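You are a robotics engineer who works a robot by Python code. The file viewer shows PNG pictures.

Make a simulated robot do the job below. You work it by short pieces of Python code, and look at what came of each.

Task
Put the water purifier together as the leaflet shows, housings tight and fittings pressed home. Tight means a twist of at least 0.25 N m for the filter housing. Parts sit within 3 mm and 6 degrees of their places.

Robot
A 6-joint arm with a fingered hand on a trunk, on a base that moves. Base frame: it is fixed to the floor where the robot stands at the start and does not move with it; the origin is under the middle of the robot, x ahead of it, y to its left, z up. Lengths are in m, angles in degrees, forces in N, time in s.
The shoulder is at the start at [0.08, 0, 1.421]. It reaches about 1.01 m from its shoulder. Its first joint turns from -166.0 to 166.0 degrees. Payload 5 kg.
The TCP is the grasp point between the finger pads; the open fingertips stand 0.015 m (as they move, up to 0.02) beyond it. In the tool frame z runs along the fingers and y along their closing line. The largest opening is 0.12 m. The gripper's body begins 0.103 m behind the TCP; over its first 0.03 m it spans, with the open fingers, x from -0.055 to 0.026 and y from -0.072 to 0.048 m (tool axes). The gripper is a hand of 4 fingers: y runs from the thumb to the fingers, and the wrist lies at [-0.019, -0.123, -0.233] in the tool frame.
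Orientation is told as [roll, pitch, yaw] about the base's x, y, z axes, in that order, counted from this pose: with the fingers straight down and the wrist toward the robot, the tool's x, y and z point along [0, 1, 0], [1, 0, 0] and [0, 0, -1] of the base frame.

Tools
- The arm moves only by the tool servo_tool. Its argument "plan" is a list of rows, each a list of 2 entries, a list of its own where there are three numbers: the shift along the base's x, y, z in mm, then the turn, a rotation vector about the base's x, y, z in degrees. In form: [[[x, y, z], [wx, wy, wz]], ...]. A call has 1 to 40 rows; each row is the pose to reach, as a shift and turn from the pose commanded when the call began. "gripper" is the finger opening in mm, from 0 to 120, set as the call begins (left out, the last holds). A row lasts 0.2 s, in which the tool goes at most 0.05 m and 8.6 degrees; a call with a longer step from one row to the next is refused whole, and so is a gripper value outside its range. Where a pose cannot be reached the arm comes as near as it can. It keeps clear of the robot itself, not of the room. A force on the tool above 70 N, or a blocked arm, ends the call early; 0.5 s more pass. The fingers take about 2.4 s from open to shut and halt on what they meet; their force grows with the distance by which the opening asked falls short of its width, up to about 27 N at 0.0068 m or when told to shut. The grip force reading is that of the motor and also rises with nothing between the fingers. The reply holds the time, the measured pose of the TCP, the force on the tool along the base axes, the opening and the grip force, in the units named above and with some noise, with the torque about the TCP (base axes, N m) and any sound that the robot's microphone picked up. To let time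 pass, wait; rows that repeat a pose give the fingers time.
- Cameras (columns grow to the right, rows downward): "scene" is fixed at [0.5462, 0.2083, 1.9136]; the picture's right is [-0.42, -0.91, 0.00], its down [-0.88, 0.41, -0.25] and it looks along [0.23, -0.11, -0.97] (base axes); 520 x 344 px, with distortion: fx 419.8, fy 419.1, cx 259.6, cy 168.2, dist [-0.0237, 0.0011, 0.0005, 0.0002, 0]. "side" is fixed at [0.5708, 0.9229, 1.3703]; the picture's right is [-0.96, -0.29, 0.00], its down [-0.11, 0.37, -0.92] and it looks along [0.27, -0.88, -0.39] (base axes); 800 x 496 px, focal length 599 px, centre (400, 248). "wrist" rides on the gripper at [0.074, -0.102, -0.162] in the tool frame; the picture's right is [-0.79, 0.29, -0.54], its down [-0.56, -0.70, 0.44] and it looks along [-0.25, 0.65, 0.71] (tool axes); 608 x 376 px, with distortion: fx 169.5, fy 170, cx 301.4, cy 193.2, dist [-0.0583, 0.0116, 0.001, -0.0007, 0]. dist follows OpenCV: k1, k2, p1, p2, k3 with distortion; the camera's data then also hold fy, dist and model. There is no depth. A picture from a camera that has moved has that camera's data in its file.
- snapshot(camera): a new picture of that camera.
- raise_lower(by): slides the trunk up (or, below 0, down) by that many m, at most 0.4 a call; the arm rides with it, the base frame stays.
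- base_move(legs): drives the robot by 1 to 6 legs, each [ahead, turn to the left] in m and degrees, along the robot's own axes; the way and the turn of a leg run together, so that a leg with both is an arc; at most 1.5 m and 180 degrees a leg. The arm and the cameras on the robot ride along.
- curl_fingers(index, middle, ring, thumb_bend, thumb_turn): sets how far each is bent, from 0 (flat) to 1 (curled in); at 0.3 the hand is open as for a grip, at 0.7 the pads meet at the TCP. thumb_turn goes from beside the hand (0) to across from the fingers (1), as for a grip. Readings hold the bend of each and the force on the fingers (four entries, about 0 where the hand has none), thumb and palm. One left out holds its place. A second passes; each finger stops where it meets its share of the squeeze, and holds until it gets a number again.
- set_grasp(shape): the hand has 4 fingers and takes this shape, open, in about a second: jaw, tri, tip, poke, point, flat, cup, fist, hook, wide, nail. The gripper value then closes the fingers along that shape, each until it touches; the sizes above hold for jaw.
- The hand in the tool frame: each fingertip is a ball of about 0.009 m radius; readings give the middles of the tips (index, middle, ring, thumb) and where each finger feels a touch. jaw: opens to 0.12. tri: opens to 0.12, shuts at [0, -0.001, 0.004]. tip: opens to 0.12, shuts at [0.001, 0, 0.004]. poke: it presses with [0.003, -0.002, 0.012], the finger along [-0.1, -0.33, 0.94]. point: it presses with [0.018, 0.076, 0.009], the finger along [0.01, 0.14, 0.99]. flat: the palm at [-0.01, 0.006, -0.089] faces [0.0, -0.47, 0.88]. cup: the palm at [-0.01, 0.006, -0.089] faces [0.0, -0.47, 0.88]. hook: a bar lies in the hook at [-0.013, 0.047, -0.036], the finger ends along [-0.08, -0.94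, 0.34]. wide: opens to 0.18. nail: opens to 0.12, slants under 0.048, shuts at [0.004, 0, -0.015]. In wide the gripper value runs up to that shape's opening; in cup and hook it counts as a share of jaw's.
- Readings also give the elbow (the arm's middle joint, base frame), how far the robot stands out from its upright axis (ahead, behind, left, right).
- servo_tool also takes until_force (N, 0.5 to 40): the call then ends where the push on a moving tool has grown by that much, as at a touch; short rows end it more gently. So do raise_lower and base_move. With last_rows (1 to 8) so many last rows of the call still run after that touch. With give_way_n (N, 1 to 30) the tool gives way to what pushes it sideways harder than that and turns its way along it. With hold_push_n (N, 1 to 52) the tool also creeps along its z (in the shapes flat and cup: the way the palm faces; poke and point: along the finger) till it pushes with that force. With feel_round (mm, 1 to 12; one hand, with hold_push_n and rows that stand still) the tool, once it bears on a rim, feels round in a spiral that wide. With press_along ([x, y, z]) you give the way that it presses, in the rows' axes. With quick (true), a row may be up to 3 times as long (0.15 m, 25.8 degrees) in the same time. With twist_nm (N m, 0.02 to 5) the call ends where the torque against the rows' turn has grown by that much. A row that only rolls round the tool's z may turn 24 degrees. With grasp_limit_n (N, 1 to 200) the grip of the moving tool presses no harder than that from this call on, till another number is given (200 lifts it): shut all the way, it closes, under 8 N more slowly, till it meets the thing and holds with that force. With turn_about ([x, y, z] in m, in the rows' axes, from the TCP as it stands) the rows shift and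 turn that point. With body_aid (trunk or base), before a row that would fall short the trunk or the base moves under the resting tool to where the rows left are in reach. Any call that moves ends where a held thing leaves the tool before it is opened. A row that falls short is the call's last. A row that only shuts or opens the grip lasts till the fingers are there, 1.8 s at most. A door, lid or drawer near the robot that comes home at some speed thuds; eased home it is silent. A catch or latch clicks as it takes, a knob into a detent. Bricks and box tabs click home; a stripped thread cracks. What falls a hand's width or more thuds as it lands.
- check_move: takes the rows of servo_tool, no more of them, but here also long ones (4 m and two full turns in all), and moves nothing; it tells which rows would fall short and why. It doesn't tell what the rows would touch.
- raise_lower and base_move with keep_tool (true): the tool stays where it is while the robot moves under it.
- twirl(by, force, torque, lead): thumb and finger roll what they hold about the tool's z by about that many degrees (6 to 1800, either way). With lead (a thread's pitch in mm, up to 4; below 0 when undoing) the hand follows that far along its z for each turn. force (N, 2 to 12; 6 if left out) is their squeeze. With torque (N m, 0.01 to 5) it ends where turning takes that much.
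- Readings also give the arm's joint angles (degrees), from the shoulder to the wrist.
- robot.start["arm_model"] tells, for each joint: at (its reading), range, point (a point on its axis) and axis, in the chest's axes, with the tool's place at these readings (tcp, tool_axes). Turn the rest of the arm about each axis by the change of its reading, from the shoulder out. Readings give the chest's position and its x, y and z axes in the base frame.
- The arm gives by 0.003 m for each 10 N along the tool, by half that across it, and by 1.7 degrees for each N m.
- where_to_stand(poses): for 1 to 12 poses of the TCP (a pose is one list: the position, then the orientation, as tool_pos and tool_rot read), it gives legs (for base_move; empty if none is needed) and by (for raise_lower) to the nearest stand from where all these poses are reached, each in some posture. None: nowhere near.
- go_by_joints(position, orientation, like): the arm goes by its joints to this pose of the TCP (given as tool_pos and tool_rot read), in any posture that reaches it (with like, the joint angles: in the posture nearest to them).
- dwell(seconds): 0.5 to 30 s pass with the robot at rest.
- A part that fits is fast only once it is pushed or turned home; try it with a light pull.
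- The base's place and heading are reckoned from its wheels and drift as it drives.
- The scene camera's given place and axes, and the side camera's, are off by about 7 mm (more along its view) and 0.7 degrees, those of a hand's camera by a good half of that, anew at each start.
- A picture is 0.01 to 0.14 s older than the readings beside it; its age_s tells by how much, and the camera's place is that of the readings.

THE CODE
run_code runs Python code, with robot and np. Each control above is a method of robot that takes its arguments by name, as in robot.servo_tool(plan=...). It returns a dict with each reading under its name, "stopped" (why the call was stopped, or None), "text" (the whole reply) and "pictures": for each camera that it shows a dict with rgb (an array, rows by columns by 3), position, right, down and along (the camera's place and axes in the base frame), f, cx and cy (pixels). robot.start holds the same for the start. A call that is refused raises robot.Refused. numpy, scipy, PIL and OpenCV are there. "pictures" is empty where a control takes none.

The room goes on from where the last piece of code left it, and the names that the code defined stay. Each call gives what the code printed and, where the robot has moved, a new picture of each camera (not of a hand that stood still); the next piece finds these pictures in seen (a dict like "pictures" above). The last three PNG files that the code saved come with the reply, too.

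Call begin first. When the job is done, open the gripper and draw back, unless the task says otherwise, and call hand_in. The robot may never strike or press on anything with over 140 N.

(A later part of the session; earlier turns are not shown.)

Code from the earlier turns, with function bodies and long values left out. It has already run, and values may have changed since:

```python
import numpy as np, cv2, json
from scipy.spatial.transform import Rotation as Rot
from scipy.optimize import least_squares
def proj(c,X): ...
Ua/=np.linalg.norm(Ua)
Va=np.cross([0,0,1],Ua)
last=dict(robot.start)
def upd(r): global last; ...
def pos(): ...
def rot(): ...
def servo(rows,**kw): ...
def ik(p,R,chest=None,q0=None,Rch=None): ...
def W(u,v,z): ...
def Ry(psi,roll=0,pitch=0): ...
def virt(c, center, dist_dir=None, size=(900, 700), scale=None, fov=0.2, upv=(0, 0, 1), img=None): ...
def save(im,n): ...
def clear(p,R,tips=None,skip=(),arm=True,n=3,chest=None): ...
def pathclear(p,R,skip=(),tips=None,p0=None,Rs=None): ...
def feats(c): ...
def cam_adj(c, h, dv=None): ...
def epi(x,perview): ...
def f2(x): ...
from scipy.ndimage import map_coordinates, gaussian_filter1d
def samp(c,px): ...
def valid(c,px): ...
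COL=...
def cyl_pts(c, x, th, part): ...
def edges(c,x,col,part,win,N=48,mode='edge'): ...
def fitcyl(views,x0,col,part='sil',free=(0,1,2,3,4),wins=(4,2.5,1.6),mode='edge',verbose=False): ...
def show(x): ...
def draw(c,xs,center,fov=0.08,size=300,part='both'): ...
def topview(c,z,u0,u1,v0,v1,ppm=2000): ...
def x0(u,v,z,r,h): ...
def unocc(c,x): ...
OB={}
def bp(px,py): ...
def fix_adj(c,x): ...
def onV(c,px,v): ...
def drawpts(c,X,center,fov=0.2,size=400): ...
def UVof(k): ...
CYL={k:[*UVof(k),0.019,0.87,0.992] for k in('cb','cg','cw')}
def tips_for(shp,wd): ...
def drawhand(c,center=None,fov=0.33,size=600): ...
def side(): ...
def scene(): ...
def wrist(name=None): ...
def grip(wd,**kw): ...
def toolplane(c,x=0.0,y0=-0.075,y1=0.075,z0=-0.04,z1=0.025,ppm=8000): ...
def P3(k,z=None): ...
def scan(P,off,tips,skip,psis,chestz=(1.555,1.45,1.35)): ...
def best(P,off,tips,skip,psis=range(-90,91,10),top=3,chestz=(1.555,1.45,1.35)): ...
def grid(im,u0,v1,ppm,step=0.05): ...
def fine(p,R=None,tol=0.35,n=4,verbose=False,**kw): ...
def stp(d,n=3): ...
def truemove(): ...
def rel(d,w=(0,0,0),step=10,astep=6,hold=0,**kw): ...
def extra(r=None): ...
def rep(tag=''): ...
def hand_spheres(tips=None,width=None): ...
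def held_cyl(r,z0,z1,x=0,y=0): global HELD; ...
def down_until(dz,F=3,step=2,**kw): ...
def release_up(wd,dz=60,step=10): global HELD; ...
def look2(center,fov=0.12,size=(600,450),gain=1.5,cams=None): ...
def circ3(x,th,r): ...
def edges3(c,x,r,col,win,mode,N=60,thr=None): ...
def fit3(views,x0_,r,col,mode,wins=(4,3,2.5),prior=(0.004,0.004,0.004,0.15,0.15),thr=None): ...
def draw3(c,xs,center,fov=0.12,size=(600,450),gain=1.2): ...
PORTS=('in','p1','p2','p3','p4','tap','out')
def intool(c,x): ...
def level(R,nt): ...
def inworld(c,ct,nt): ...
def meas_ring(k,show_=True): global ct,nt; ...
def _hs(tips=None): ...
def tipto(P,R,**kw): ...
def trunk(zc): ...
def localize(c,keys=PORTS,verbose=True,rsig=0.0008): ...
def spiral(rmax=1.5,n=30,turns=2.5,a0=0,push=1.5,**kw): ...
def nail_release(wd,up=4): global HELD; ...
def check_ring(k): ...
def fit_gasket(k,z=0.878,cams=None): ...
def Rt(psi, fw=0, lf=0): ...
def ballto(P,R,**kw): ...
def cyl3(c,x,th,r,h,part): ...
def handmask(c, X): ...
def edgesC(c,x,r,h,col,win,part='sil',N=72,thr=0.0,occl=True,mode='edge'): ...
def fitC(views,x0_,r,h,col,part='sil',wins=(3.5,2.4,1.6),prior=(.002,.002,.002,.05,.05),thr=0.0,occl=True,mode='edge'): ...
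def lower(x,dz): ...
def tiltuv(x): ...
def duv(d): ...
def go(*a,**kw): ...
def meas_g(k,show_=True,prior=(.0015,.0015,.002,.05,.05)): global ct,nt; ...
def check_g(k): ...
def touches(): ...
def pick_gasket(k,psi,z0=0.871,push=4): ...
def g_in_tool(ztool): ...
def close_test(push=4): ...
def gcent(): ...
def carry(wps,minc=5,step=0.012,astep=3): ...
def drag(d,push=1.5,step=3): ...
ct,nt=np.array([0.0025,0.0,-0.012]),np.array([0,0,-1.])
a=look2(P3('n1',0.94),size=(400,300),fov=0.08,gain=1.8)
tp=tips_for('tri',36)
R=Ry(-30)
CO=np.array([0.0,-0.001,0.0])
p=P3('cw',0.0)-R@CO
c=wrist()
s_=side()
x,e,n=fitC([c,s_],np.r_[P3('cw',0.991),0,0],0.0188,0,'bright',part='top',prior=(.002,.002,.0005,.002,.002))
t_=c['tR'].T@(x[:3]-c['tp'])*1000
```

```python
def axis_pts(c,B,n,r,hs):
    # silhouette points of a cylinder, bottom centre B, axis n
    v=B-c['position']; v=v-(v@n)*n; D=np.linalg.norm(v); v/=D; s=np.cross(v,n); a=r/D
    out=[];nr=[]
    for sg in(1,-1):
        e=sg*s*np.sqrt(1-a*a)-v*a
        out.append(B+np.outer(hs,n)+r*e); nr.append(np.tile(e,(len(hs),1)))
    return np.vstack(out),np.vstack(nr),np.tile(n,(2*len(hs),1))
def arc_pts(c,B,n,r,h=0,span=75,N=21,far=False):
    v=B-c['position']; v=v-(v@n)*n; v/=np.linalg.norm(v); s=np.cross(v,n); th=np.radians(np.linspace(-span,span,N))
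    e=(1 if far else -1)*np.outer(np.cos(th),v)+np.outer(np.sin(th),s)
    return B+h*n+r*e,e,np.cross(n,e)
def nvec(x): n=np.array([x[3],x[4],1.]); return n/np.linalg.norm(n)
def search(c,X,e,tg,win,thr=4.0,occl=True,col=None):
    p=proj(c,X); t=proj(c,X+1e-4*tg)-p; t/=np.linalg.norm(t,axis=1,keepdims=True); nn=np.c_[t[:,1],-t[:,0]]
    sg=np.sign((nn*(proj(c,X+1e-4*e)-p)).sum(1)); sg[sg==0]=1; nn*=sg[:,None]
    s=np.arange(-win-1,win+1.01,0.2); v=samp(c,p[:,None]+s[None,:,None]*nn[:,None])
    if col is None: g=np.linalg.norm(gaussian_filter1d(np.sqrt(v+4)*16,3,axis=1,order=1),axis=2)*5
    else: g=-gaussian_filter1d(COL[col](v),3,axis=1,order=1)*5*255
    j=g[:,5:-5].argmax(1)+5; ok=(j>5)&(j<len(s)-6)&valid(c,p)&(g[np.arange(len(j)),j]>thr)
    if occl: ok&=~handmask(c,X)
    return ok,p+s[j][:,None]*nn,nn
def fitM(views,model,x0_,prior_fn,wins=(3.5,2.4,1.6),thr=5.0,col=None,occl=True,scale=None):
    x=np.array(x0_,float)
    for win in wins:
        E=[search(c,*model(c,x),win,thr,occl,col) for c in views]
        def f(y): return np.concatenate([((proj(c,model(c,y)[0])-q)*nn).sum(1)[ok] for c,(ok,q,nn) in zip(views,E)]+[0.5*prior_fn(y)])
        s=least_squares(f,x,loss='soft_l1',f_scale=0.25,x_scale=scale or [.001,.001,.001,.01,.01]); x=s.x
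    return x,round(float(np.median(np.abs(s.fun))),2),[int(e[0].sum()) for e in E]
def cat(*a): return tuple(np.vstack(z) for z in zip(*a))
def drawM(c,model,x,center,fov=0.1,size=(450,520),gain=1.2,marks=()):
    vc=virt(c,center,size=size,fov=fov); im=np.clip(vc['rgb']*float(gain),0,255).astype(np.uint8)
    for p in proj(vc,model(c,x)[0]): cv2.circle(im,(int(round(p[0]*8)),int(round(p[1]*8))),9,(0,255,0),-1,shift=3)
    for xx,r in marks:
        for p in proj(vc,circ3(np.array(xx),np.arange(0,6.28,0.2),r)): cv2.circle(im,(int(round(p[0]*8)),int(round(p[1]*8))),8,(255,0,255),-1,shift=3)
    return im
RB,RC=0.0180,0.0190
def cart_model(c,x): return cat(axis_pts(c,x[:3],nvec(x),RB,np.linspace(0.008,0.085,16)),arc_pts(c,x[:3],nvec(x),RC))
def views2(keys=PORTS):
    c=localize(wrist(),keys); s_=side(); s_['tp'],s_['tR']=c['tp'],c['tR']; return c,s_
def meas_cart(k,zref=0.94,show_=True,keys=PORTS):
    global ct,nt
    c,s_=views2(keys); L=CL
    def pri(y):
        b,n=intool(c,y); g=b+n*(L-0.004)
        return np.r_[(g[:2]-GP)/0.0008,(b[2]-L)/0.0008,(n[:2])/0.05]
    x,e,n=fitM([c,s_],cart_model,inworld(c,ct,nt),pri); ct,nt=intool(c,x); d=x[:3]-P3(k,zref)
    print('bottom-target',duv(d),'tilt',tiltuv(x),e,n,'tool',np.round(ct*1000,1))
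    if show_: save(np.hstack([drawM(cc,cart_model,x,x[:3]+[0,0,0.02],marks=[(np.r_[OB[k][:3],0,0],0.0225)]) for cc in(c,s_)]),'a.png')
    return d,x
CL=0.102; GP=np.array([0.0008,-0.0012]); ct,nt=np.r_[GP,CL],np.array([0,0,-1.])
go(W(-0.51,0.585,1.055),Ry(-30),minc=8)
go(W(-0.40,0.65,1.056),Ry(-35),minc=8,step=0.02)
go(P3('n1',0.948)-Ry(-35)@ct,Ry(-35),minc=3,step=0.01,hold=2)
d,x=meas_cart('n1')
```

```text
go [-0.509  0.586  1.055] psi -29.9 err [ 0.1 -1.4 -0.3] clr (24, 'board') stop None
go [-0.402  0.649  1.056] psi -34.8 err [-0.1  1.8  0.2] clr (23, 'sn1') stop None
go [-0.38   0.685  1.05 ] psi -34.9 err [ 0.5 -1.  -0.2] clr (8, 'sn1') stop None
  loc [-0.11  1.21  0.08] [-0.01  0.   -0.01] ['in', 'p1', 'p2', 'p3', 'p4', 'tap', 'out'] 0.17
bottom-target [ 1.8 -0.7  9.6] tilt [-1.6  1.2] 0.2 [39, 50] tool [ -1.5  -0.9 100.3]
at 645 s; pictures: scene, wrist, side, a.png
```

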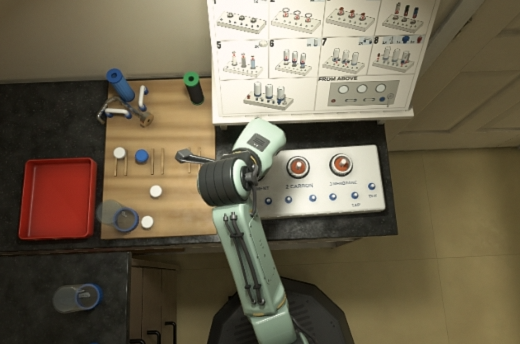

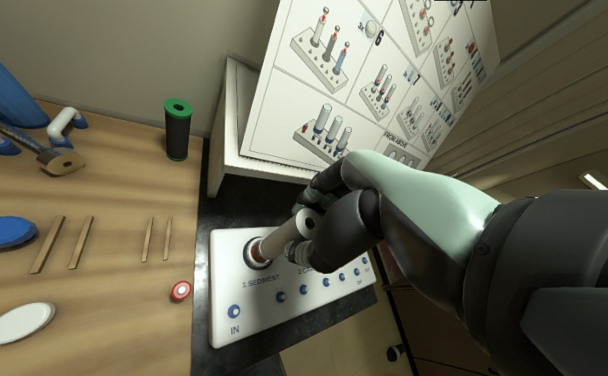

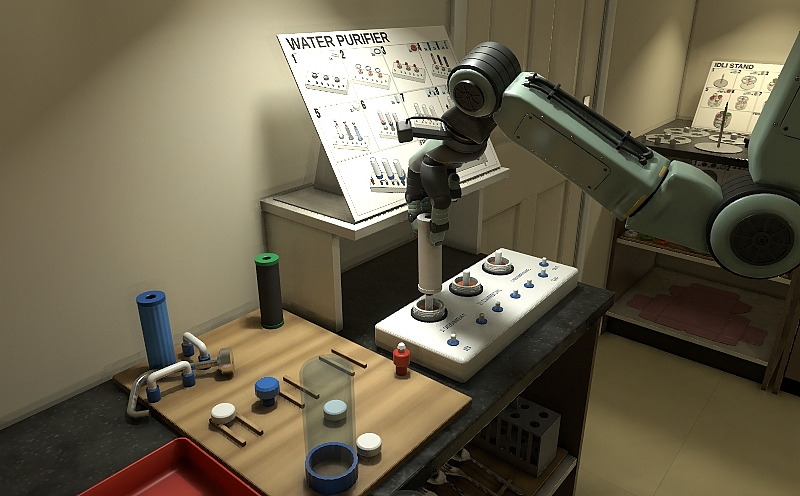

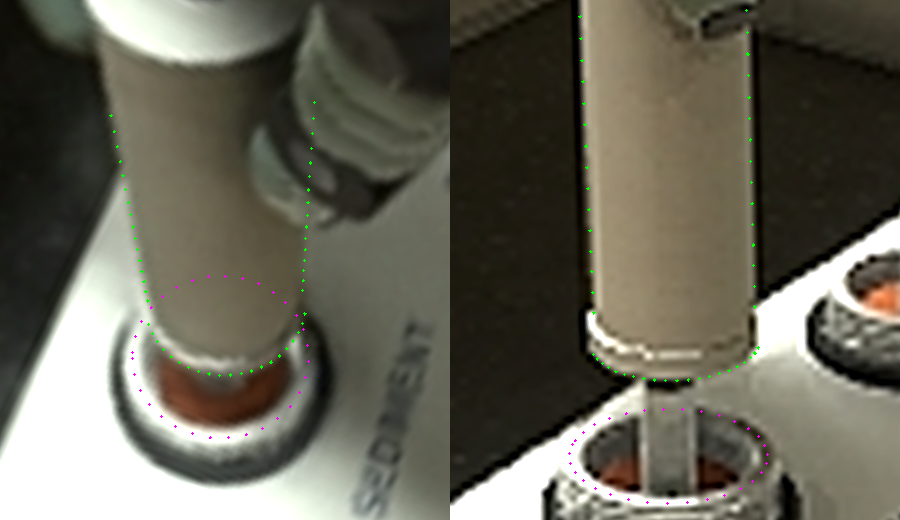

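```python
def correct(d,x,dz=0,lev=True,gain=1.0):
    n=nvec(x); w=np.cross(n,[0,0,1.]) if lev else np.zeros(3); arm=rot()@ct
    sh=np.r_[-d[:2]*gain,dz/1000]-np.cross(w,arm)
    rel(sh*1000,np.degrees(w),step=3,astep=1.5,hold=2)
correct(d,x,-5); d,x=meas_cart('n1',show_=False)
if np.abs(d[:2]).max()>0.0006: correct(d,x,0,lev=False); d,x=meas_cart('n1',show_=False)
down_until(36,2.5,step=1); rep()
d,x=meas_cart('n1')
```

```text
loc [0.73 0.97 1.03] [-0.02  0.    0.01] ['in', 'p1', 'p2', 'p3', 'p4', 'tap', 'out'] 0.19
bottom-target [-0.1  0.6  3.1] tilt [-0.2 -0.4] 0.22 [37, 48] tool [ -2.   -0.5 102.9]
 uvz [-0.378, 0.684, 1.013] psi -35.2 rp [1.9, 0.1] F [0.4, 0.0, 0.2] T [-0.01, 0.03, -0.01] w 0.0278 g 9.9 ff [6.7, 3.5, 0.0, 0.0, 9.9, 0.1] ['touch: [[0.0101, 0.0164, 0.0043], [-0.009, 0.0156, 0.005], -, [0.0025, -0.0186, 0.0035]]', "stopped in row 35: the force on the tool changed by as much as was asked; the commanded pose now lies on the row's line, as far along as the tool got"]
  loc [-0.71 -0.47  1.4 ] [-0.02  0.01 -0.02] ['in', 'p1', 'p2', 'p3', 'p4', 'tap', 'out'] 0.2
bottom-target [  2.3   0.4 -27.4] tilt [-0.9  0.4] 0.46 [37, 43] tool [ -1.2  -0.6 102.2]
at 653 s; pictures: scene, wrist, side, a.png
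```

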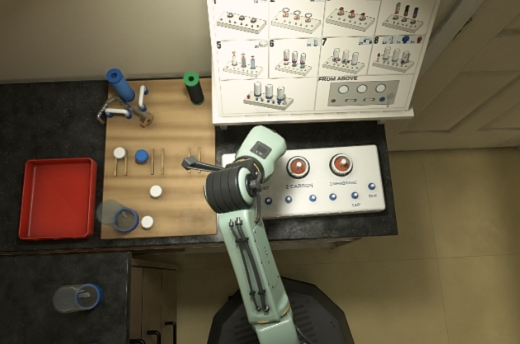

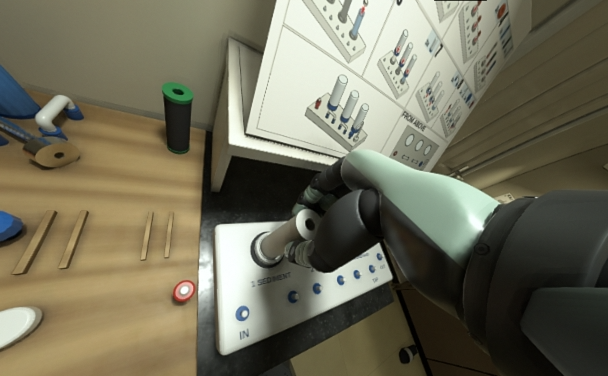

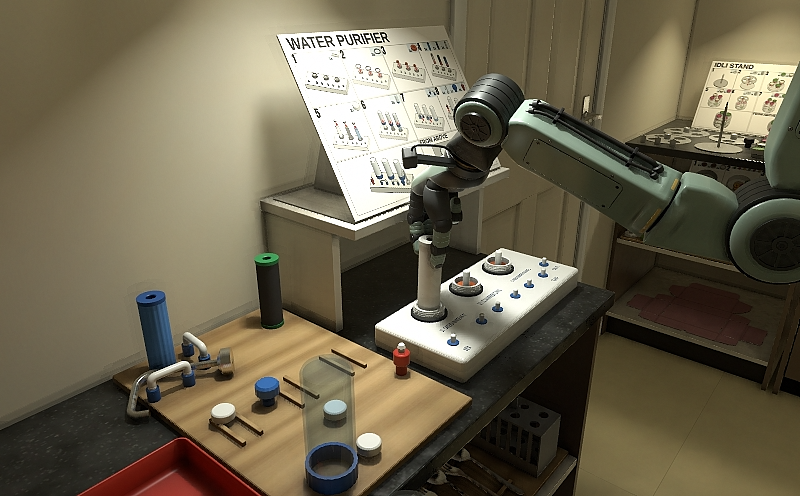

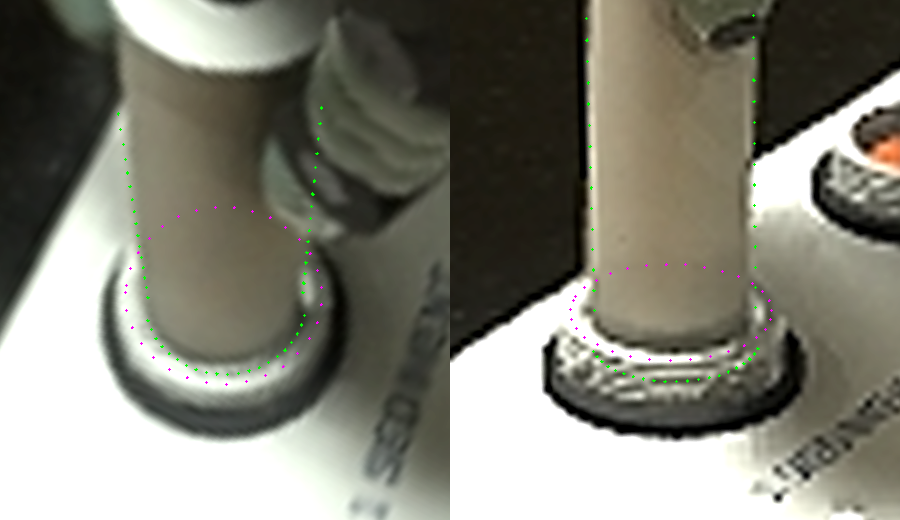

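```python
servo([[[0,0,0],[0,0,0]]]*8,hold_push_n=10,press_along=[0,0,-1]); rep()
servo([[[0,0,0],[0,0,0]]]*6,hold_push_n=1,press_along=[0,0,-1]); rep()
grip(50); HELD=[]; rep()
rel([0,0,42],step=8)
CYL['cw']=[*UVof('n1'),0.019,0.905,1.033]
go(W(-0.36,0.63,1.075),Ry(-20),minc=5,step=0.015,hold=2)
def check_cart(k,col='bright',ztop=1.032):
    c,s_=views2(); S_=scene(); S_['tp'],S_['tR']=c['tp'],c['tR']
    def model(cc,x): return cat(axis_pts(cc,x[:3]-nvec(x)*0.12,nvec(x),RB,np.linspace(0.02,0.11,16)),arc_pts(cc,x[:3],nvec(x),RC,far=True))
    x0_=np.r_[P3(k,ztop),0,0]
    x,e,n=fitM([c,s_,S_],model,x0_,lambda y:np.r_[(y[:3]-x0_[:3])/0.004,(y[:2]-0.12*y[3:]-x0_[:2])/0.001])
    print('top - neck axis',duv(x[:3]-P3(k,0)),'tilt',tiltuv(x),e,n)
    save(np.hstack([drawM(cc,model,x,P3(k,0.98),fov=0.13,size=(350,460)) for cc in(c,s_,S_)]),'a.png'); return x
TOP={}; TOP['n1']=check_cart('n1')
```

```text
uvz [-0.38, 0.683, 1.013] psi -35.1 rp [2.1, -0.3] F [0.9, 0.39, 7.64] T [0.01, 0.0, 0.01] w 0.028 g 9.8 ff [8.0, 3.4, 0.0, 0.0, 10.4, 0.0] ['touch: [[0.0095, 0.0162, 0.0053], [-0.0088, 0.0148, 0.0049], -, [0.0017, -0.0195, 0.0036]]']
 uvz [-0.38, 0.683, 1.013] psi -35.2 rp [1.8, 0.0] F [0.24, 0.24, 2.3] T [-0.02, 0.01, 0.0] w 0.0276 g 9.4 ff [7.2, 3.2, 0.1, 0.0, 9.8, 0.0] ['touch: [[0.0113, 0.0158, 0.0049], [-0.0089, 0.0159, 0.0052], -, [0.0012, -0.0192, 0.0042]]']
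 uvz [-0.38, 0.683, 1.013] psi -35.2 rp [1.8, 0.0] F [0.12, 0.03, 0.17] T [0.02, 0.02, 0.02] w 0.048 g 0.1 ff [0.0, 0.0, 0.0, 0.0, 0.0, 0.0] []
go [-0.359  0.629  1.076] psi -20.1 err [-1.3 -0.6  0.6] clr (14, 'cw') stop None
  loc [-0.39  0.54  1.78] [-0.01  0.    0.05] ['p1', 'p2', 'p3', 'p4', 'tap', 'out'] 0.2
top - neck axis [   0.2    0.9 1034.1] tilt [0.3 0.1] 0.22 [52, 53, 25]
at 661 s; pictures: scene, wrist, side, a.png
```

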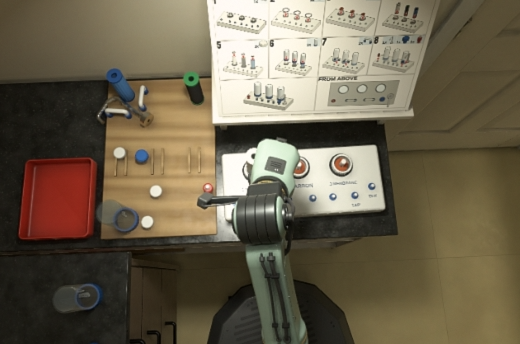

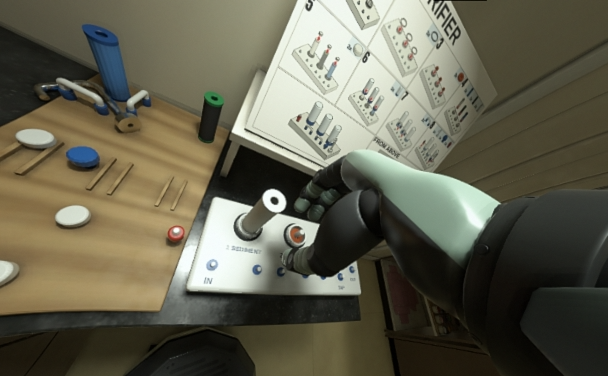

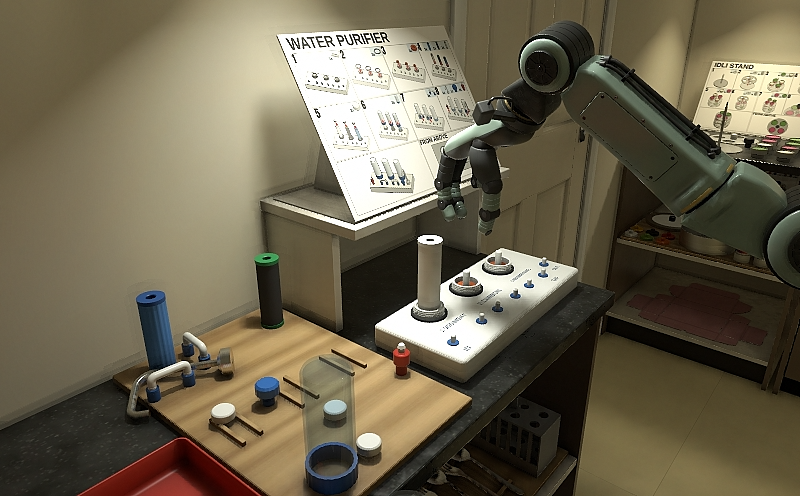

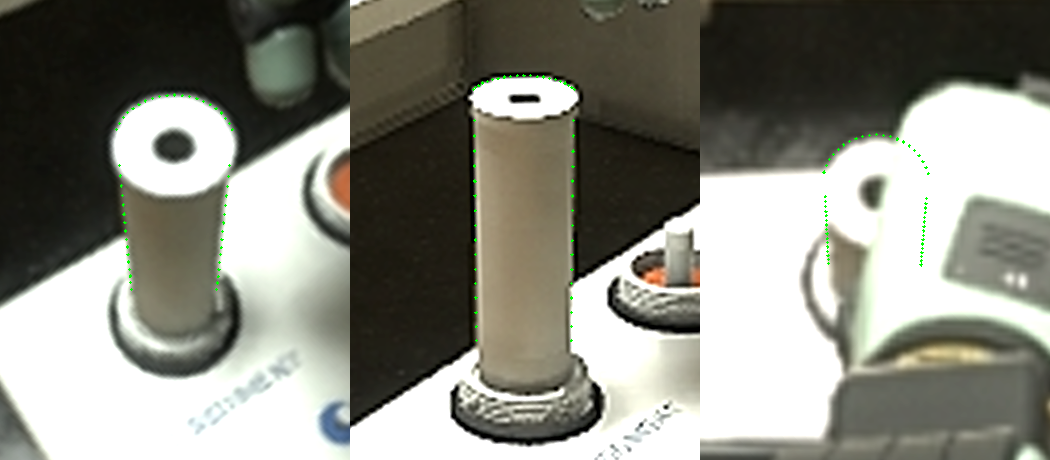

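```python
def Rl_(psi,roll=0,pitch=0):
    # lean in the tool's own axes: roll>0 leans the hand's top to tool +x (left); pitch>0 leans it to tool +y
    R=Ry(psi); return R@Rot.from_euler('y',-roll,degrees=True).as_matrix()@Rot.from_euler('x',pitch,degrees=True).as_matrix()
print(-Rl_(0,20,0)[:,2]@Ua,-Rl_(0,0,20)[:,2]@Va)
tp=tips_for('tri',46); GC=np.array([0.0,-0.001,0.004])
def search_pick(k,zg,psis,rolls,pitches,tp,chestz=(1.5,1.42,1.35),top=6,skip=()):
    res=[]
    for psi in psis:
        for ro in rolls:
            for pi in pitches:
                R=Rl_(psi,ro,pi); p=P3(k,zg)-R@GC
                o=min(clear(p+[0,0,dz],R,tp,skip=(k,)+skip,n=1,arm=False)[0][0] for dz in (0,0.015))
                if o[0]<0: continue
                own=[a for a in clear(p,R,tp,n=40,arm=False)[0] if a[1]==k][0][0]
                for cz in chestz:
                    q,e,_=ik(p,R,chest=[0.234,0.247,cz])
                    if e<0.002 and q[3]>20: res.append((o,own,psi,ro,pi,cz,q[3])); break
    res.sort(reverse=True)
    for r in res[:top]: print(r)
search_pick('cg',0.972,(-45,-30,-15,0,15),(0,10,20,30),(0,-10,-20),tp,top=10)
print('cb'); search_pick('cb',0.972,(-45,-30,-15,0,15,30,45,60),(0,10,-10),(0,-10,-20,-30),tp,top=8)
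```

```text
-0.34202014332566866 0.34202014332566866
((28, 'leaf'), 3, 15, 30, -20, 1.5, np.float64(75.0))
((23, 'wall'), 3, 0, 30, -20, 1.5, np.float64(66.0))
((23, 'shelf'), 3, 0, 20, -20, 1.5, np.float64(71.0))
((21, 'wall'), 4, 15, 30, -10, 1.5, np.float64(70.0))
((18, 'leaf'), 4, 15, 20, -10, 1.5, np.float64(73.0))
((17, 'wall'), 3, -15, 20, -20, 1.5, np.float64(60.0))
((15, 'wall'), 3, -15, 30, -20, 1.5, np.float64(50.0))
((14, 'wall'), 4, 0, 30, -10, 1.5, np.float64(59.0))
((14, 'wall'), 4, 0, 20, -10, 1.5, np.float64(66.0))
((14, 'wall'), 3, -30, 20, -20, 1.5, np.float64(41.0))
cb
((7, 'wall'), 0, 30, 10, -30, 1.5, np.float64(53.0))
((6, 'wall'), 0, -30, -10, -30, 1.42, np.float64(27.0))
((5, 'wall'), 0, 45, 10, -30, 1.5, np.float64(48.0))
((5, 'wall'), 0, 15, 10, -30, 1.5, np.float64(50.0))
((4, 'wall'), 0, 30, 0, -30, 1.5, np.float64(52.0))
((4, 'wall'), 0, 15, 0, -30, 1.5, np.float64(52.0))
((4, 'wall'), 0, 0, 10, -30, 1.5, np.float64(36.0))
((4, 'wall'), 0, 0, 0, -30, 1.5, np.float64(43.0))
at 661 s; pictures: none, as the robot has not moved
```

```python
print('cb'); search_pick('cb',0.972,(60,70,80,90),(10,20,30,40),(0,-10),tp,top=5)
go(W(-0.50,0.62,1.085),Ry(0),minc=8,gripper=48)
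go(W(-0.60,0.70,1.06),Ry(0),minc=8)
trunk(1.50)
R=Rl_(5,22,-12); p=P3('cg',0.972)-R@GC
print(clear(p,R,skip=('cg',)),clear(p+[0,0,0.045],R))
for up_ in (0.045,):
    for off in (0,0.01,0.02,0.03): print(off,clear(p+[0,0,up_]-off*Ua,R)[0])
```

```text
cb
((26, 'wall'), 4, 90, 40, 0, 1.5, np.float64(45.0))
((24, 'wall'), 4, 80, 40, -10, 1.5, np.float64(47.0))
((22, 'wall'), 4, 90, 30, 0, 1.5, np.float64(31.0))
((21, 'wall'), 4, 80, 40, 0, 1.5, np.float64(48.0))
((20, 'wall'), 4, 80, 30, -10, 1.5, np.float64(38.0))
go [-0.499  0.62   1.085] psi 0.5 err [ 0.1 -0.6 -0.1] clr (30, 'cw') stop None
go [-0.603  0.699  1.059] psi -0.2 err [ 0.5  2.8 -1.2] clr (70, 'shelf') stop None
trunk [0.2338, 0.2474, 1.499] [-0.602  0.699  1.059] []
([(17, 'wall'), (27, 'shelf'), (34, 'legL')], ([-11.0, 29.0, 0.0, 69.0, -35.0, -57.0, 17.0], 0.0)) ([(14, 'cg'), (17, 'wall'), (28, 'shelf')], ([-11.0, 30.0, 0.0, 76.0, -32.0, -63.0, 12.0], 0.0))
0 [(14, 'cg'), (17, 'wall'), (28, 'shelf')]
0.01 [(14, 'cg'), (17, 'wall'), (38, 'shelf')]
0.02 [(16, 'cg'), (17, 'wall'), (48, 'shelf')]
0.03 [(17, 'wall'), (20, 'cg'), (57, 'shelf')]
at 666 s; pictures: scene, wrist, side
```

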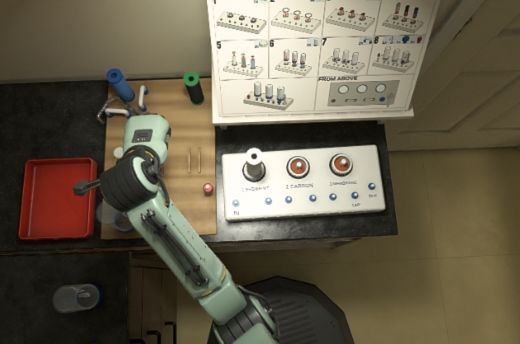

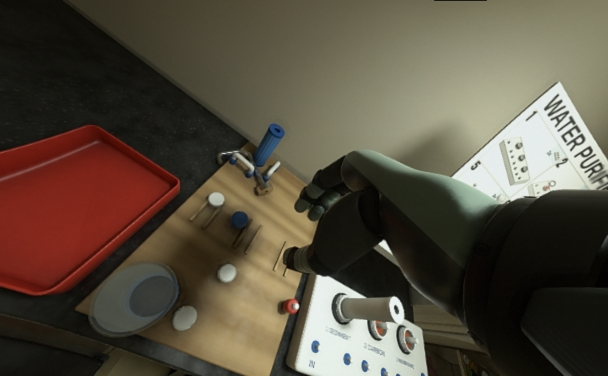

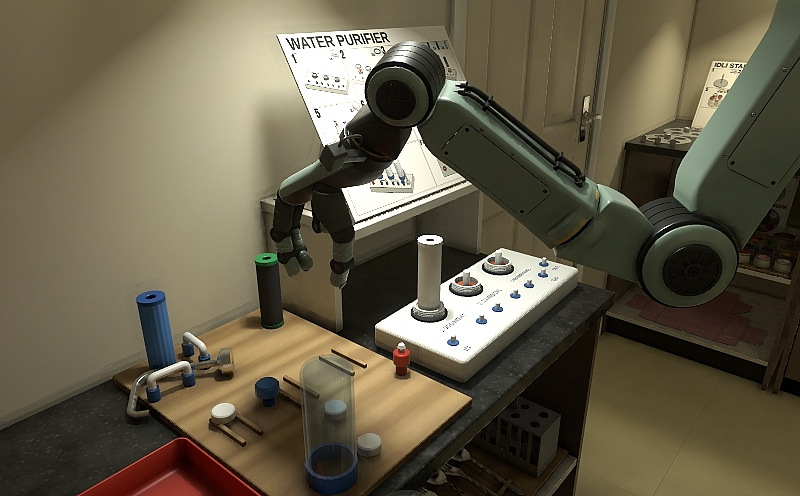

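```python
go(W(-0.59,0.84,1.04),R,minc=8)
go(p+[0,0,0.05],R,minc=8,step=0.012,hold=2)
c=wrist(); s_=side(); x,e,n=fitC([c,s_],np.r_[P3('cg',0.991),0,0],0.019,0.004,'green',prior=(.002,.002,.0005,.002,.002),occl=False); print(show(x)[:3],e,n)
a=np.hstack([draw3(cc,[(x,0.019)],x[:3]+[0,0,0.01],fov=0.14,size=(400,330),gain=1.5) for cc in(c,s_)])
go(p,R,minc=1,step=0.006,until_force=3); rep()
save(np.vstack([a,look2(P3('cg',0.98),fov=0.14,size=(400,330))]),'a.png')
```

```text
go [-0.592  0.842  1.041] psi 9.5 err [2.5 0.7 0.6] clr (64, 'cg') stop None
go [-0.52   0.901  1.024] psi 9.5 err [-1.2 -2.  -2.1] clr (17, 'wall') stop None
[-522.7  900.5  991.1] 0.22 [72, 66]
go [-0.524  0.901  0.976] psi 9.5 err [0.6 0.8 0.2] clr (4, 'cg') stop None
 uvz [-0.524, 0.901, 0.976] psi 9.5 rp [-22.3, -11.1] F [0.6, 0.2, 0.7] T [-0.01, -0.01, 0.04] w 0.0457 g 0.2 ff [0.0, 0.1, 0.0, 0.0, 0.1, 0.1] []
at 671 s; pictures: scene, wrist, side, a.png
```

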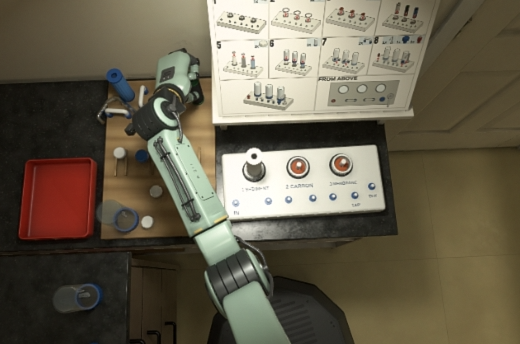

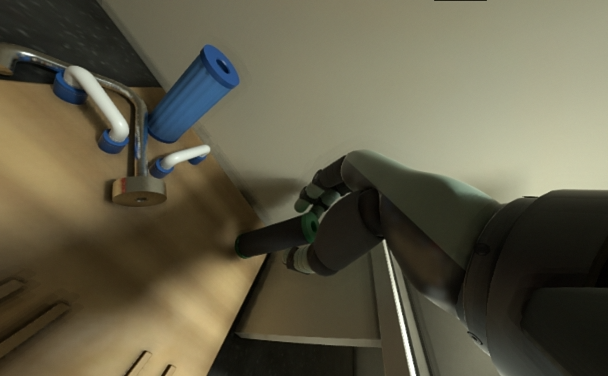

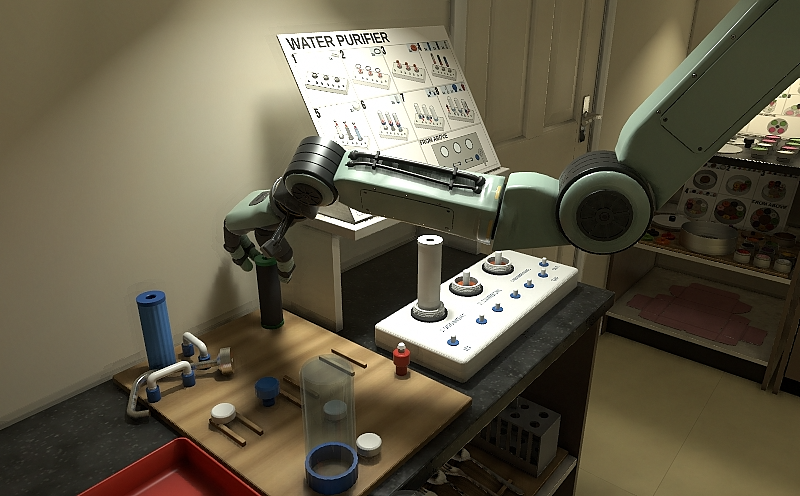

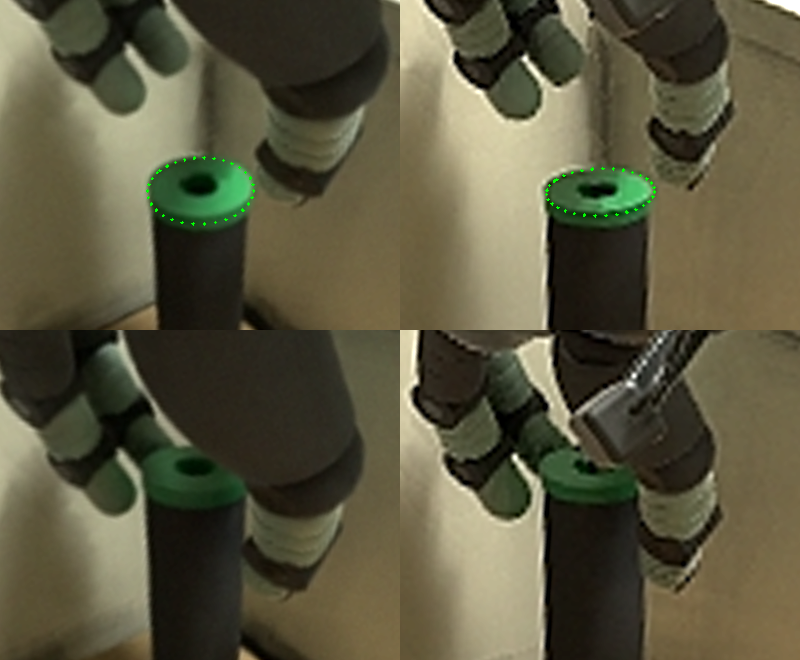

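```python
down_until(6,2.5,step=1); rep()
grip(10,grasp_limit_n=8); rep()
def held_from_world(P_bottom,L,r):
    global HELD
    HELD=[]
    for z in np.linspace(r*.45,L-r*.45,max(2,int(L/0.015))):
        for a in np.arange(6)*np.pi/3:
            HELD.append((*(rot().T@(P_bottom+[r*.6*np.cos(a),r*.6*np.sin(a),z]-pos())),r*.45))
held_from_world(P3('cg',0.871),0.12,0.019); del CYL['cg']; bt=rot().T@(P3('cg',0.871)-pos())
rel([0,0,14],step=4,hold=2); rep()
save(look2(pos()+[0,0,-0.045],size=(400,500),fov=0.14,gain=1.3),'a.png')
```

```text
uvz [-0.524, 0.899, 0.972] psi 9.5 rp [-22.3, -11.1] F [-0.1, -1.0, -0.4] T [0.0, -0.02, 0.0] w 0.0457 g 0.0 ff [0.0, 0.0, 0.1, 0.1, 0.0, 0.1] []
 uvz [-0.523, 0.899, 0.972] psi 9.5 rp [-22.3, -11.0] F [0.16, 0.25, 0.25] T [0.01, 0.04, 0.02] w 0.0283 g 8.1 ff [3.7, 4.2, 0.0, 0.1, 7.5, 0.0] ['touch: [[0.0081, 0.0182, 0.0057], [-0.0085, 0.0193, 0.003], -, [0.0005, -0.0178, 0.0049]]']
 uvz [-0.523, 0.9, 0.984] psi 9.5 rp [-22.3, -11.1] F [-0.19, 0.43, -0.91] T [0.0, 0.03, -0.01] w 0.028 g 7.8 ff [3.7, 3.9, 0.1, 0.1, 7.1, 0.0] ['touch: [[0.0087, 0.0185, 0.0048], [-0.0092, 0.0179, 0.0027], -, [0.001, -0.0186, 0.0048]]']
at 676 s; pictures: scene, wrist, side, a.png
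```

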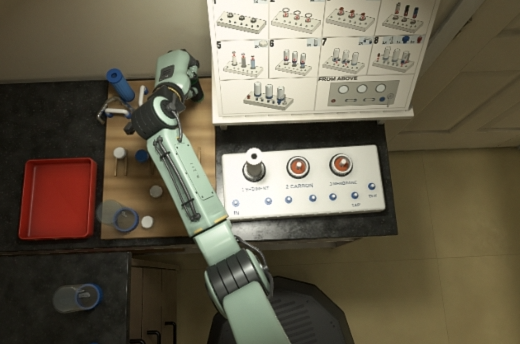

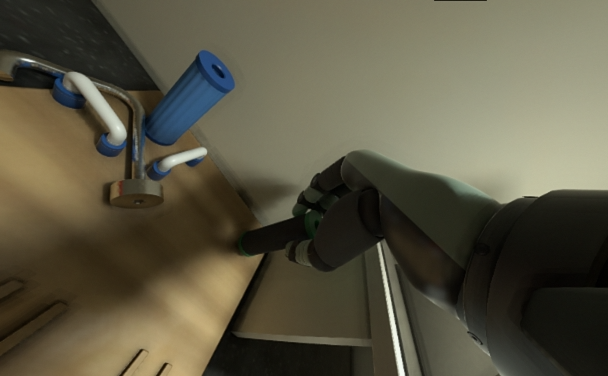

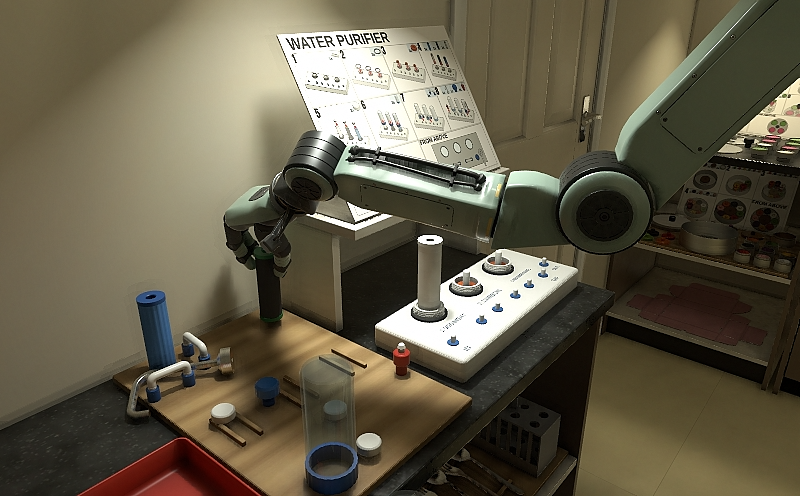

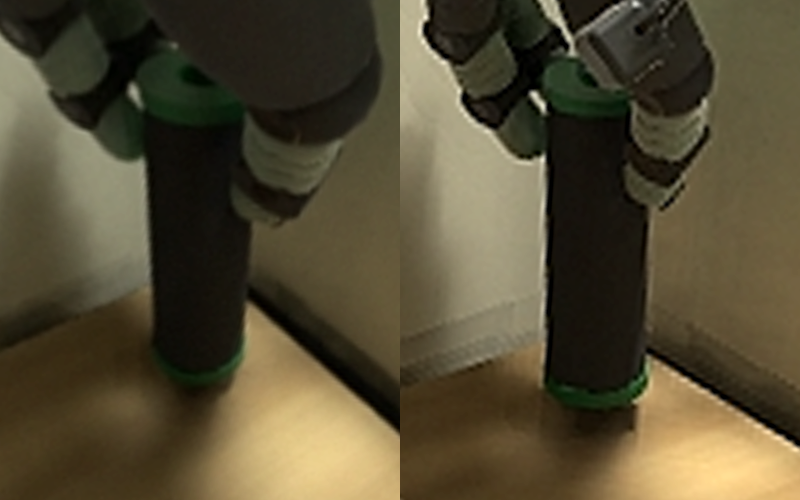

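```python
Rh=rot(); go(W(-0.59,0.81,0.882)-Rh@bt,Rh,minc=5,step=0.012,hold=2)
def meas_held_cart():
    c=wrist(); s_=side(); s_['tp'],s_['tR']=c['tp'],c['tR']; x0_=np.r_[c['tp']+c['tR']@bt,0,0]; G=c['tp']+c['tR']@GC
    def pri(y):
        n=nvec(y); g=y[:3]+n*((G-y[:3])@n)
        return np.r_[(g-G)/0.0015,(y[2]-x0_[2])/0.0015,y[3:]/0.1]
    x,e,n=fitM([c,s_],cart_model,x0_,pri,wins=(5,3,2,1.6)); print('bottom',show(x)[:3],'tilt',tiltuv(x),e,n)
    return x,c,s_
x,c,s_=meas_held_cart(); ct,nt=intool(c,x)
correct(np.zeros(3),x,0)
down_until(18,2.5,step=1); rep()
OB['cg'][:2]=x[:2]
grip(48); HELD=[]; rel([0,0,55],step=8)
CYL['cg']=[*UVof('cg'),0.019,0.87,0.992]
go(P3('cg',1.03)-Ry(-15)@CO,Ry(-15),minc=8,hold=2)
c=wrist(); s_=side(); x,e,n=fitC([c,s_],np.r_[P3('cg',0.991),0,0],0.019,0.004,'green',prior=(.003,.003,.0005,.002,.002),occl=False,wins=(5,3,2,1.6)); print(show(x)[:3],e,n); OB['cg'][:2]=x[:2]
save(np.hstack([draw3(cc,[(x,0.019)],x[:3]+[0,0,-0.02],fov=0.14,size=(400,400),gain=1.5) for cc in(c,s_)]),'a.png')
```

```text
go [-0.592  0.808  0.984] psi 9.5 err [ 0.1 -0.9  1.4] clr (12, 'board') stop None
bottom [-586.5  815.8  882.3] tilt [-0.7 -1.3] 0.22 [48, 50]
 uvz [-0.592, 0.811, 0.97] psi 9.3 rp [-21.2, -9.9] F [0.1, 0.0, 0.4] T [0.0, -0.04, 0.0] w 0.0301 g 7.7 ff [3.6, 4.3, 0.0, 0.1, 7.2, 0.1] ['touch: [[0.0083, 0.0177, 0.0052], [-0.0079, 0.0195, 0.0029], -, [-0.0003, -0.0177, 0.0047]]', "stopped in row 16: the force on the tool changed by as much as was asked; the commanded pose now lies on the row's line, as far along as the tool got"]
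go [-0.586  0.816  1.028] psi -14.9 err [-1.   0.  -2.1] clr (23, 'cg') stop None
[-591.3  811.3  990.4] 0.4 [59, 72]
at 688 s; pictures: scene, wrist, side, a.png
```

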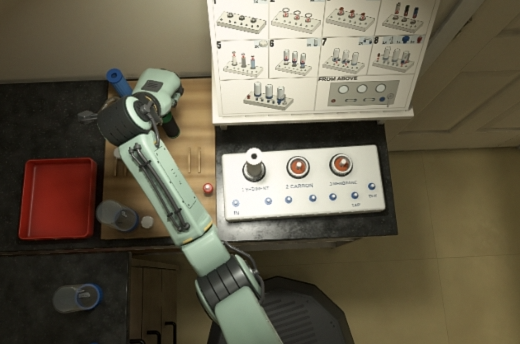

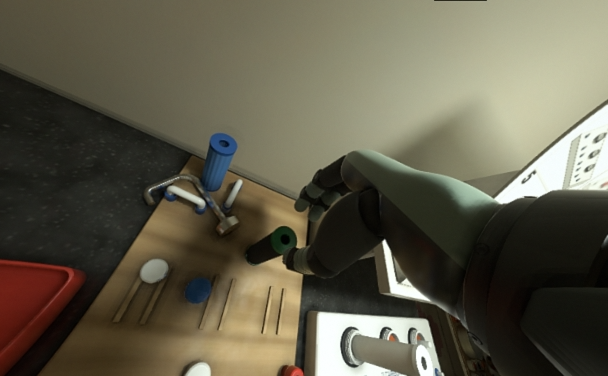

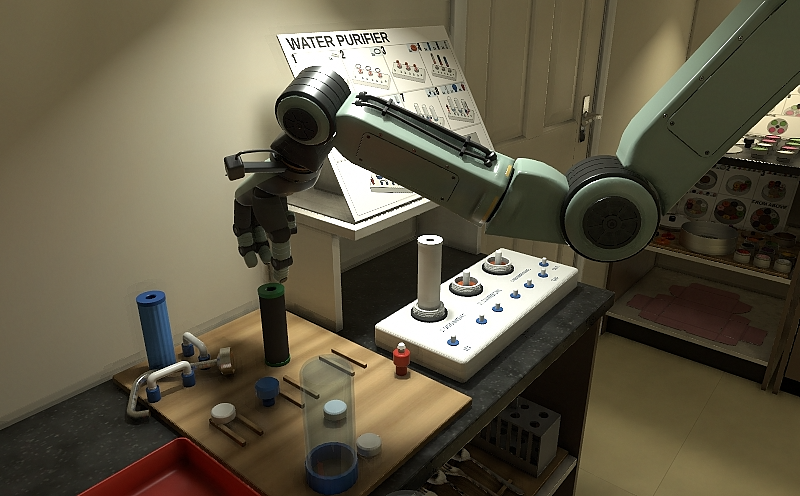

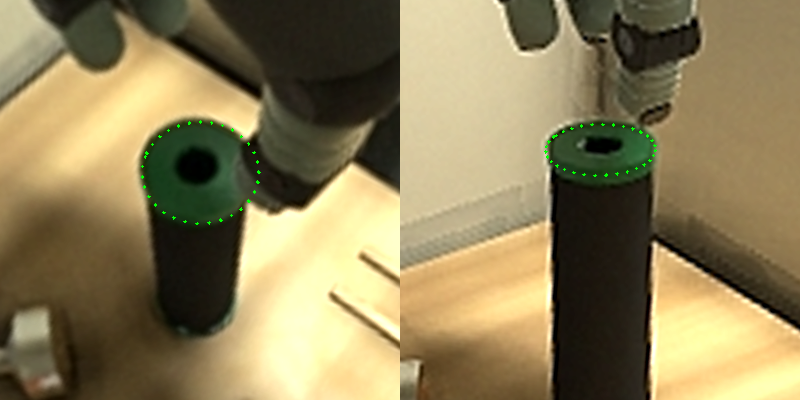

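```python
def locate_cart(k,ztop=0.991,cams=None):
    c=wrist(); s_=side(); s_['tp'],s_['tR']=c['tp'],c['tR']
    def model(cc,x): return cat(axis_pts(cc,x[:3]-[0,0,0.12],np.array([0,0,1.]),RB,np.linspace(0.01,0.11,16)),arc_pts(cc,x[:3],np.array([0,0,1.]),RC,far=True))
    x0_=P3(k,ztop)
    x,e,n=fitM([c,s_],model,x0_,lambda y:(y-x0_)/np.array([.004,.004,.0007]),scale=[.001]*3); print(k,show(x),e,n); OB[k][:2]=x[:2]; CYL[k][:2]=UVof(k)
def pick_cart(k,psi):
    R=Ry(psi); p=P3(k,0.0)-R@CO
    go(p+[0,0,1.015],R,minc=2,step=0.01,hold=1)
    go(p+[0,0,0.972],R,minc=3,step=0.006,skip=(k,),until_force=3)
    grip(10,grasp_limit_n=10); rep(); del CYL[k]; held_cyl(0.019,-0.018,0.103)
    rel([0,0,25],step=5,hold=2); rep()
locate_cart('cg'); grip(52); pick_cart('cg',-15)
CL=0.1015; ct,nt=np.r_[GP,CL],np.array([0,0,-1.])
go(W(-0.57,0.68,1.055),Ry(-15),minc=8,step=0.02)
trunk(1.55)
go(W(-0.47,0.60,1.06),Ry(-15),minc=8,step=0.02)
go(W(-0.29,0.605,1.06),Ry(-25),minc=8,step=0.02)
go(P3('n2',0.948)-Ry(-35)@ct,Ry(-35),minc=3,step=0.01,hold=2)
d,x=meas_cart('n2')
```

```text
cg [-589.9  813.2  990.6] 0.36 [48, 50]
go [-0.589  0.815  1.015] psi -14.9 err [ 0.5 -0.4  0.1] clr (17, 'cg') stop None
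go [-0.59   0.813  0.972] psi -14.9 err [-1.   0.8  0. ] clr (59, 'shelf') stop None
 uvz [-0.59, 0.813, 0.972] psi -14.9 rp [0.2, 0.0] F [-0.16, 0.11, 0.13] T [-0.01, 0.0, -0.01] w 0.0303 g 10.5 ff [4.6, 4.1, 0.0, 0.0, 8.6, 0.0] ['touch: [[0.009, 0.0159, 0.0049], [-0.0078, 0.0179, 0.0037], -, [0.0002, -0.0184, 0.0029]]']
 uvz [-0.59, 0.814, 0.997] psi -14.9 rp [-0.3, 0.1] F [-0.23, 0.05, -0.84] T [0.02, -0.01, -0.04] w 0.0291 g 10.0 ff [4.6, 4.0, 0.0, 0.0, 8.2, 0.0] ['touch: [[0.0084, 0.0155, 0.0048], [-0.0089, 0.018, 0.0045], -, [-0.0004, -0.0175, 0.003]]']
go [-0.57   0.681  1.055] psi -14.9 err [ 0.5 -0.3 -0.1] clr (24, 'board') stop None
trunk [0.2339, 0.2463, 1.5499] [-0.569  0.681  1.054] ['touch: [[0.0087, 0.0165, 0.0049], [-0.0082, 0.0182, 0.0046], -, [0.0003, -0.0174, 0.0029]]']
go [-0.469  0.599  1.06 ] psi -15.5 err [-1.6 -0.5 -0.5] clr (36, 'red') stop None
go [-0.292  0.607  1.063] psi -24.7 err [2.5 0.8 2.8] clr (35, 'cw') stop None
go [-0.27   0.683  1.048] psi -34.9 err [-1.4 -0.2 -1.1] clr (7, 'sn2') stop None
  loc [ 0.   -0.2  -0.01] [-0.24  0.01  0.04] ['in', 'p1', 'p2', 'p3', 'p4', 'tap', 'out'] 0.17
bottom-target [7.7 0.1 6.1] tilt [-4.4 -0.5] 0.37 [43, 48] tool [ -3.5   2.2 102.3]
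at 704 s; pictures: scene, wrist, side, a.png
```

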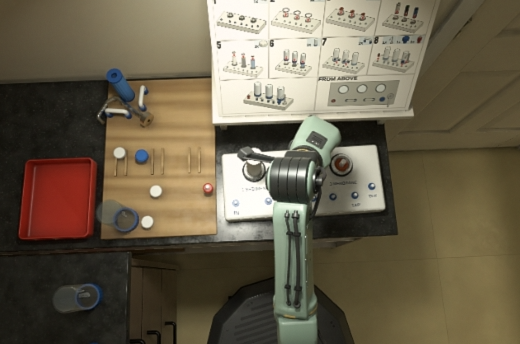

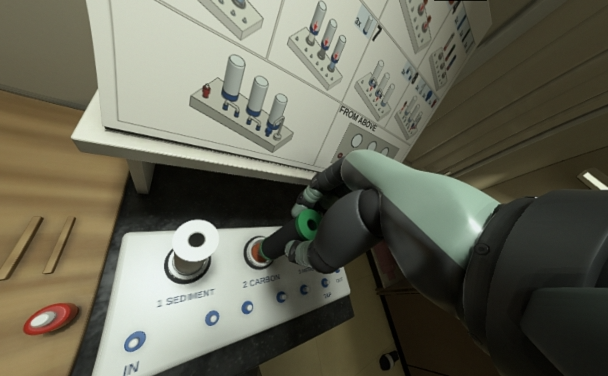

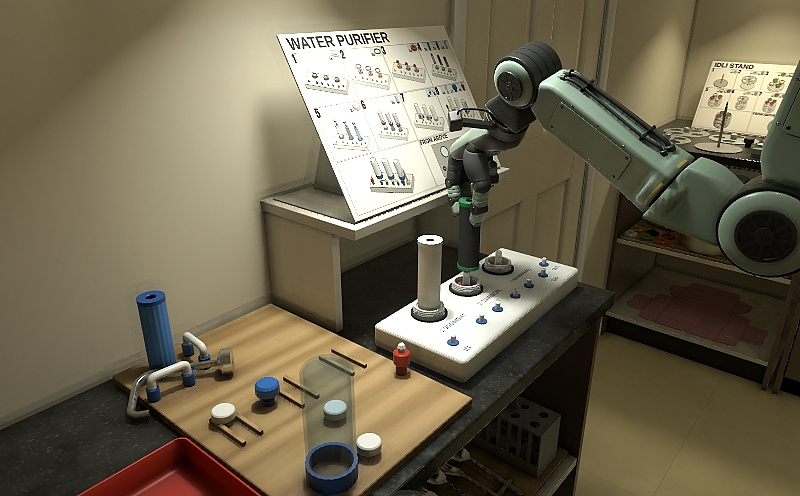

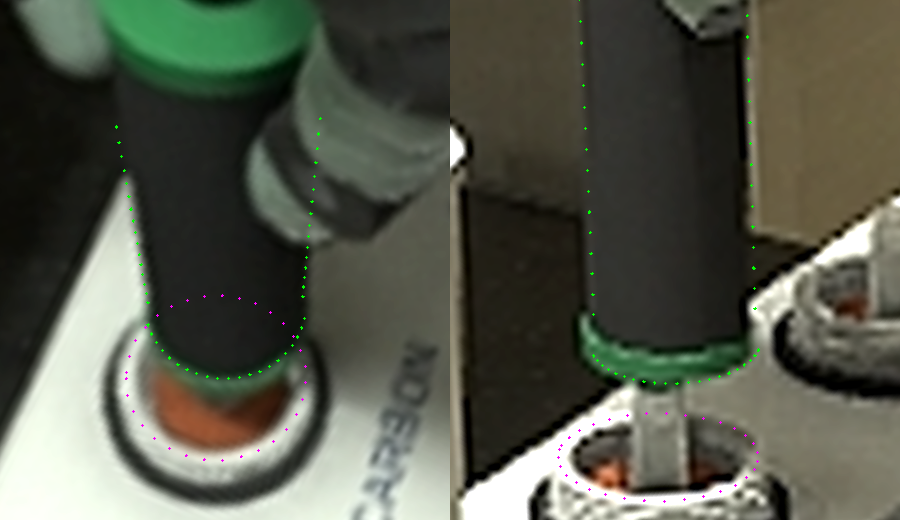

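```python
def cart_model(c,x): return cat(axis_pts(c,x[:3],nvec(x),RB-0.0004,np.linspace(0.010,0.085,16)),arc_pts(c,x[:3],nvec(x),RC),arc_pts(c,x[:3],nvec(x),RB-0.0004,h=0.004))
ct,nt=np.r_[GP,CL],np.array([0,0,-1.])
_fitM=fitM
def meas_cart(k,zref=0.94,show_=True,keys=PORTS,wins=(2.2,1.6,1.4)):
    global ct,nt
    c,s_=views2(keys); L=CL
    def pri(y):
        b,n=intool(c,y); g=b+n*(L-0.004)
        return np.r_[(g[:2]-GP)/0.0008,(b[2]-L)/0.0008,(n[:2])/0.03]
    x,e,n=fitM([c,s_],cart_model,inworld(c,ct,nt),pri,wins=wins); ct,nt=intool(c,x); d=x[:3]-P3(k,zref)
    print('bottom-target',duv(d),'tilt',tiltuv(x),e,n,'tool',np.round(ct*1000,1))
    if show_: save(np.hstack([drawM(cc,cart_model,x,x[:3]+[0,0,0.01],size=(450,420),marks=[(np.r_[OB[k][:3],0,0],0.0225)]) for cc in(c,s_)]),'a.png')
    return d,x
d,x=meas_cart('n2')
```

```text
loc [-0.02 -0.2  -0.06] [-0.25  0.01  0.04] ['in', 'p1', 'p2', 'p3', 'p4', 'tap', 'out'] 0.15
bottom-target [ 3.5 -1.7  8.6] tilt [-1.8  0.6] 0.38 [54, 64] tool [-1.1 -1.7 99.7]
at 704 s; pictures: a.png
```

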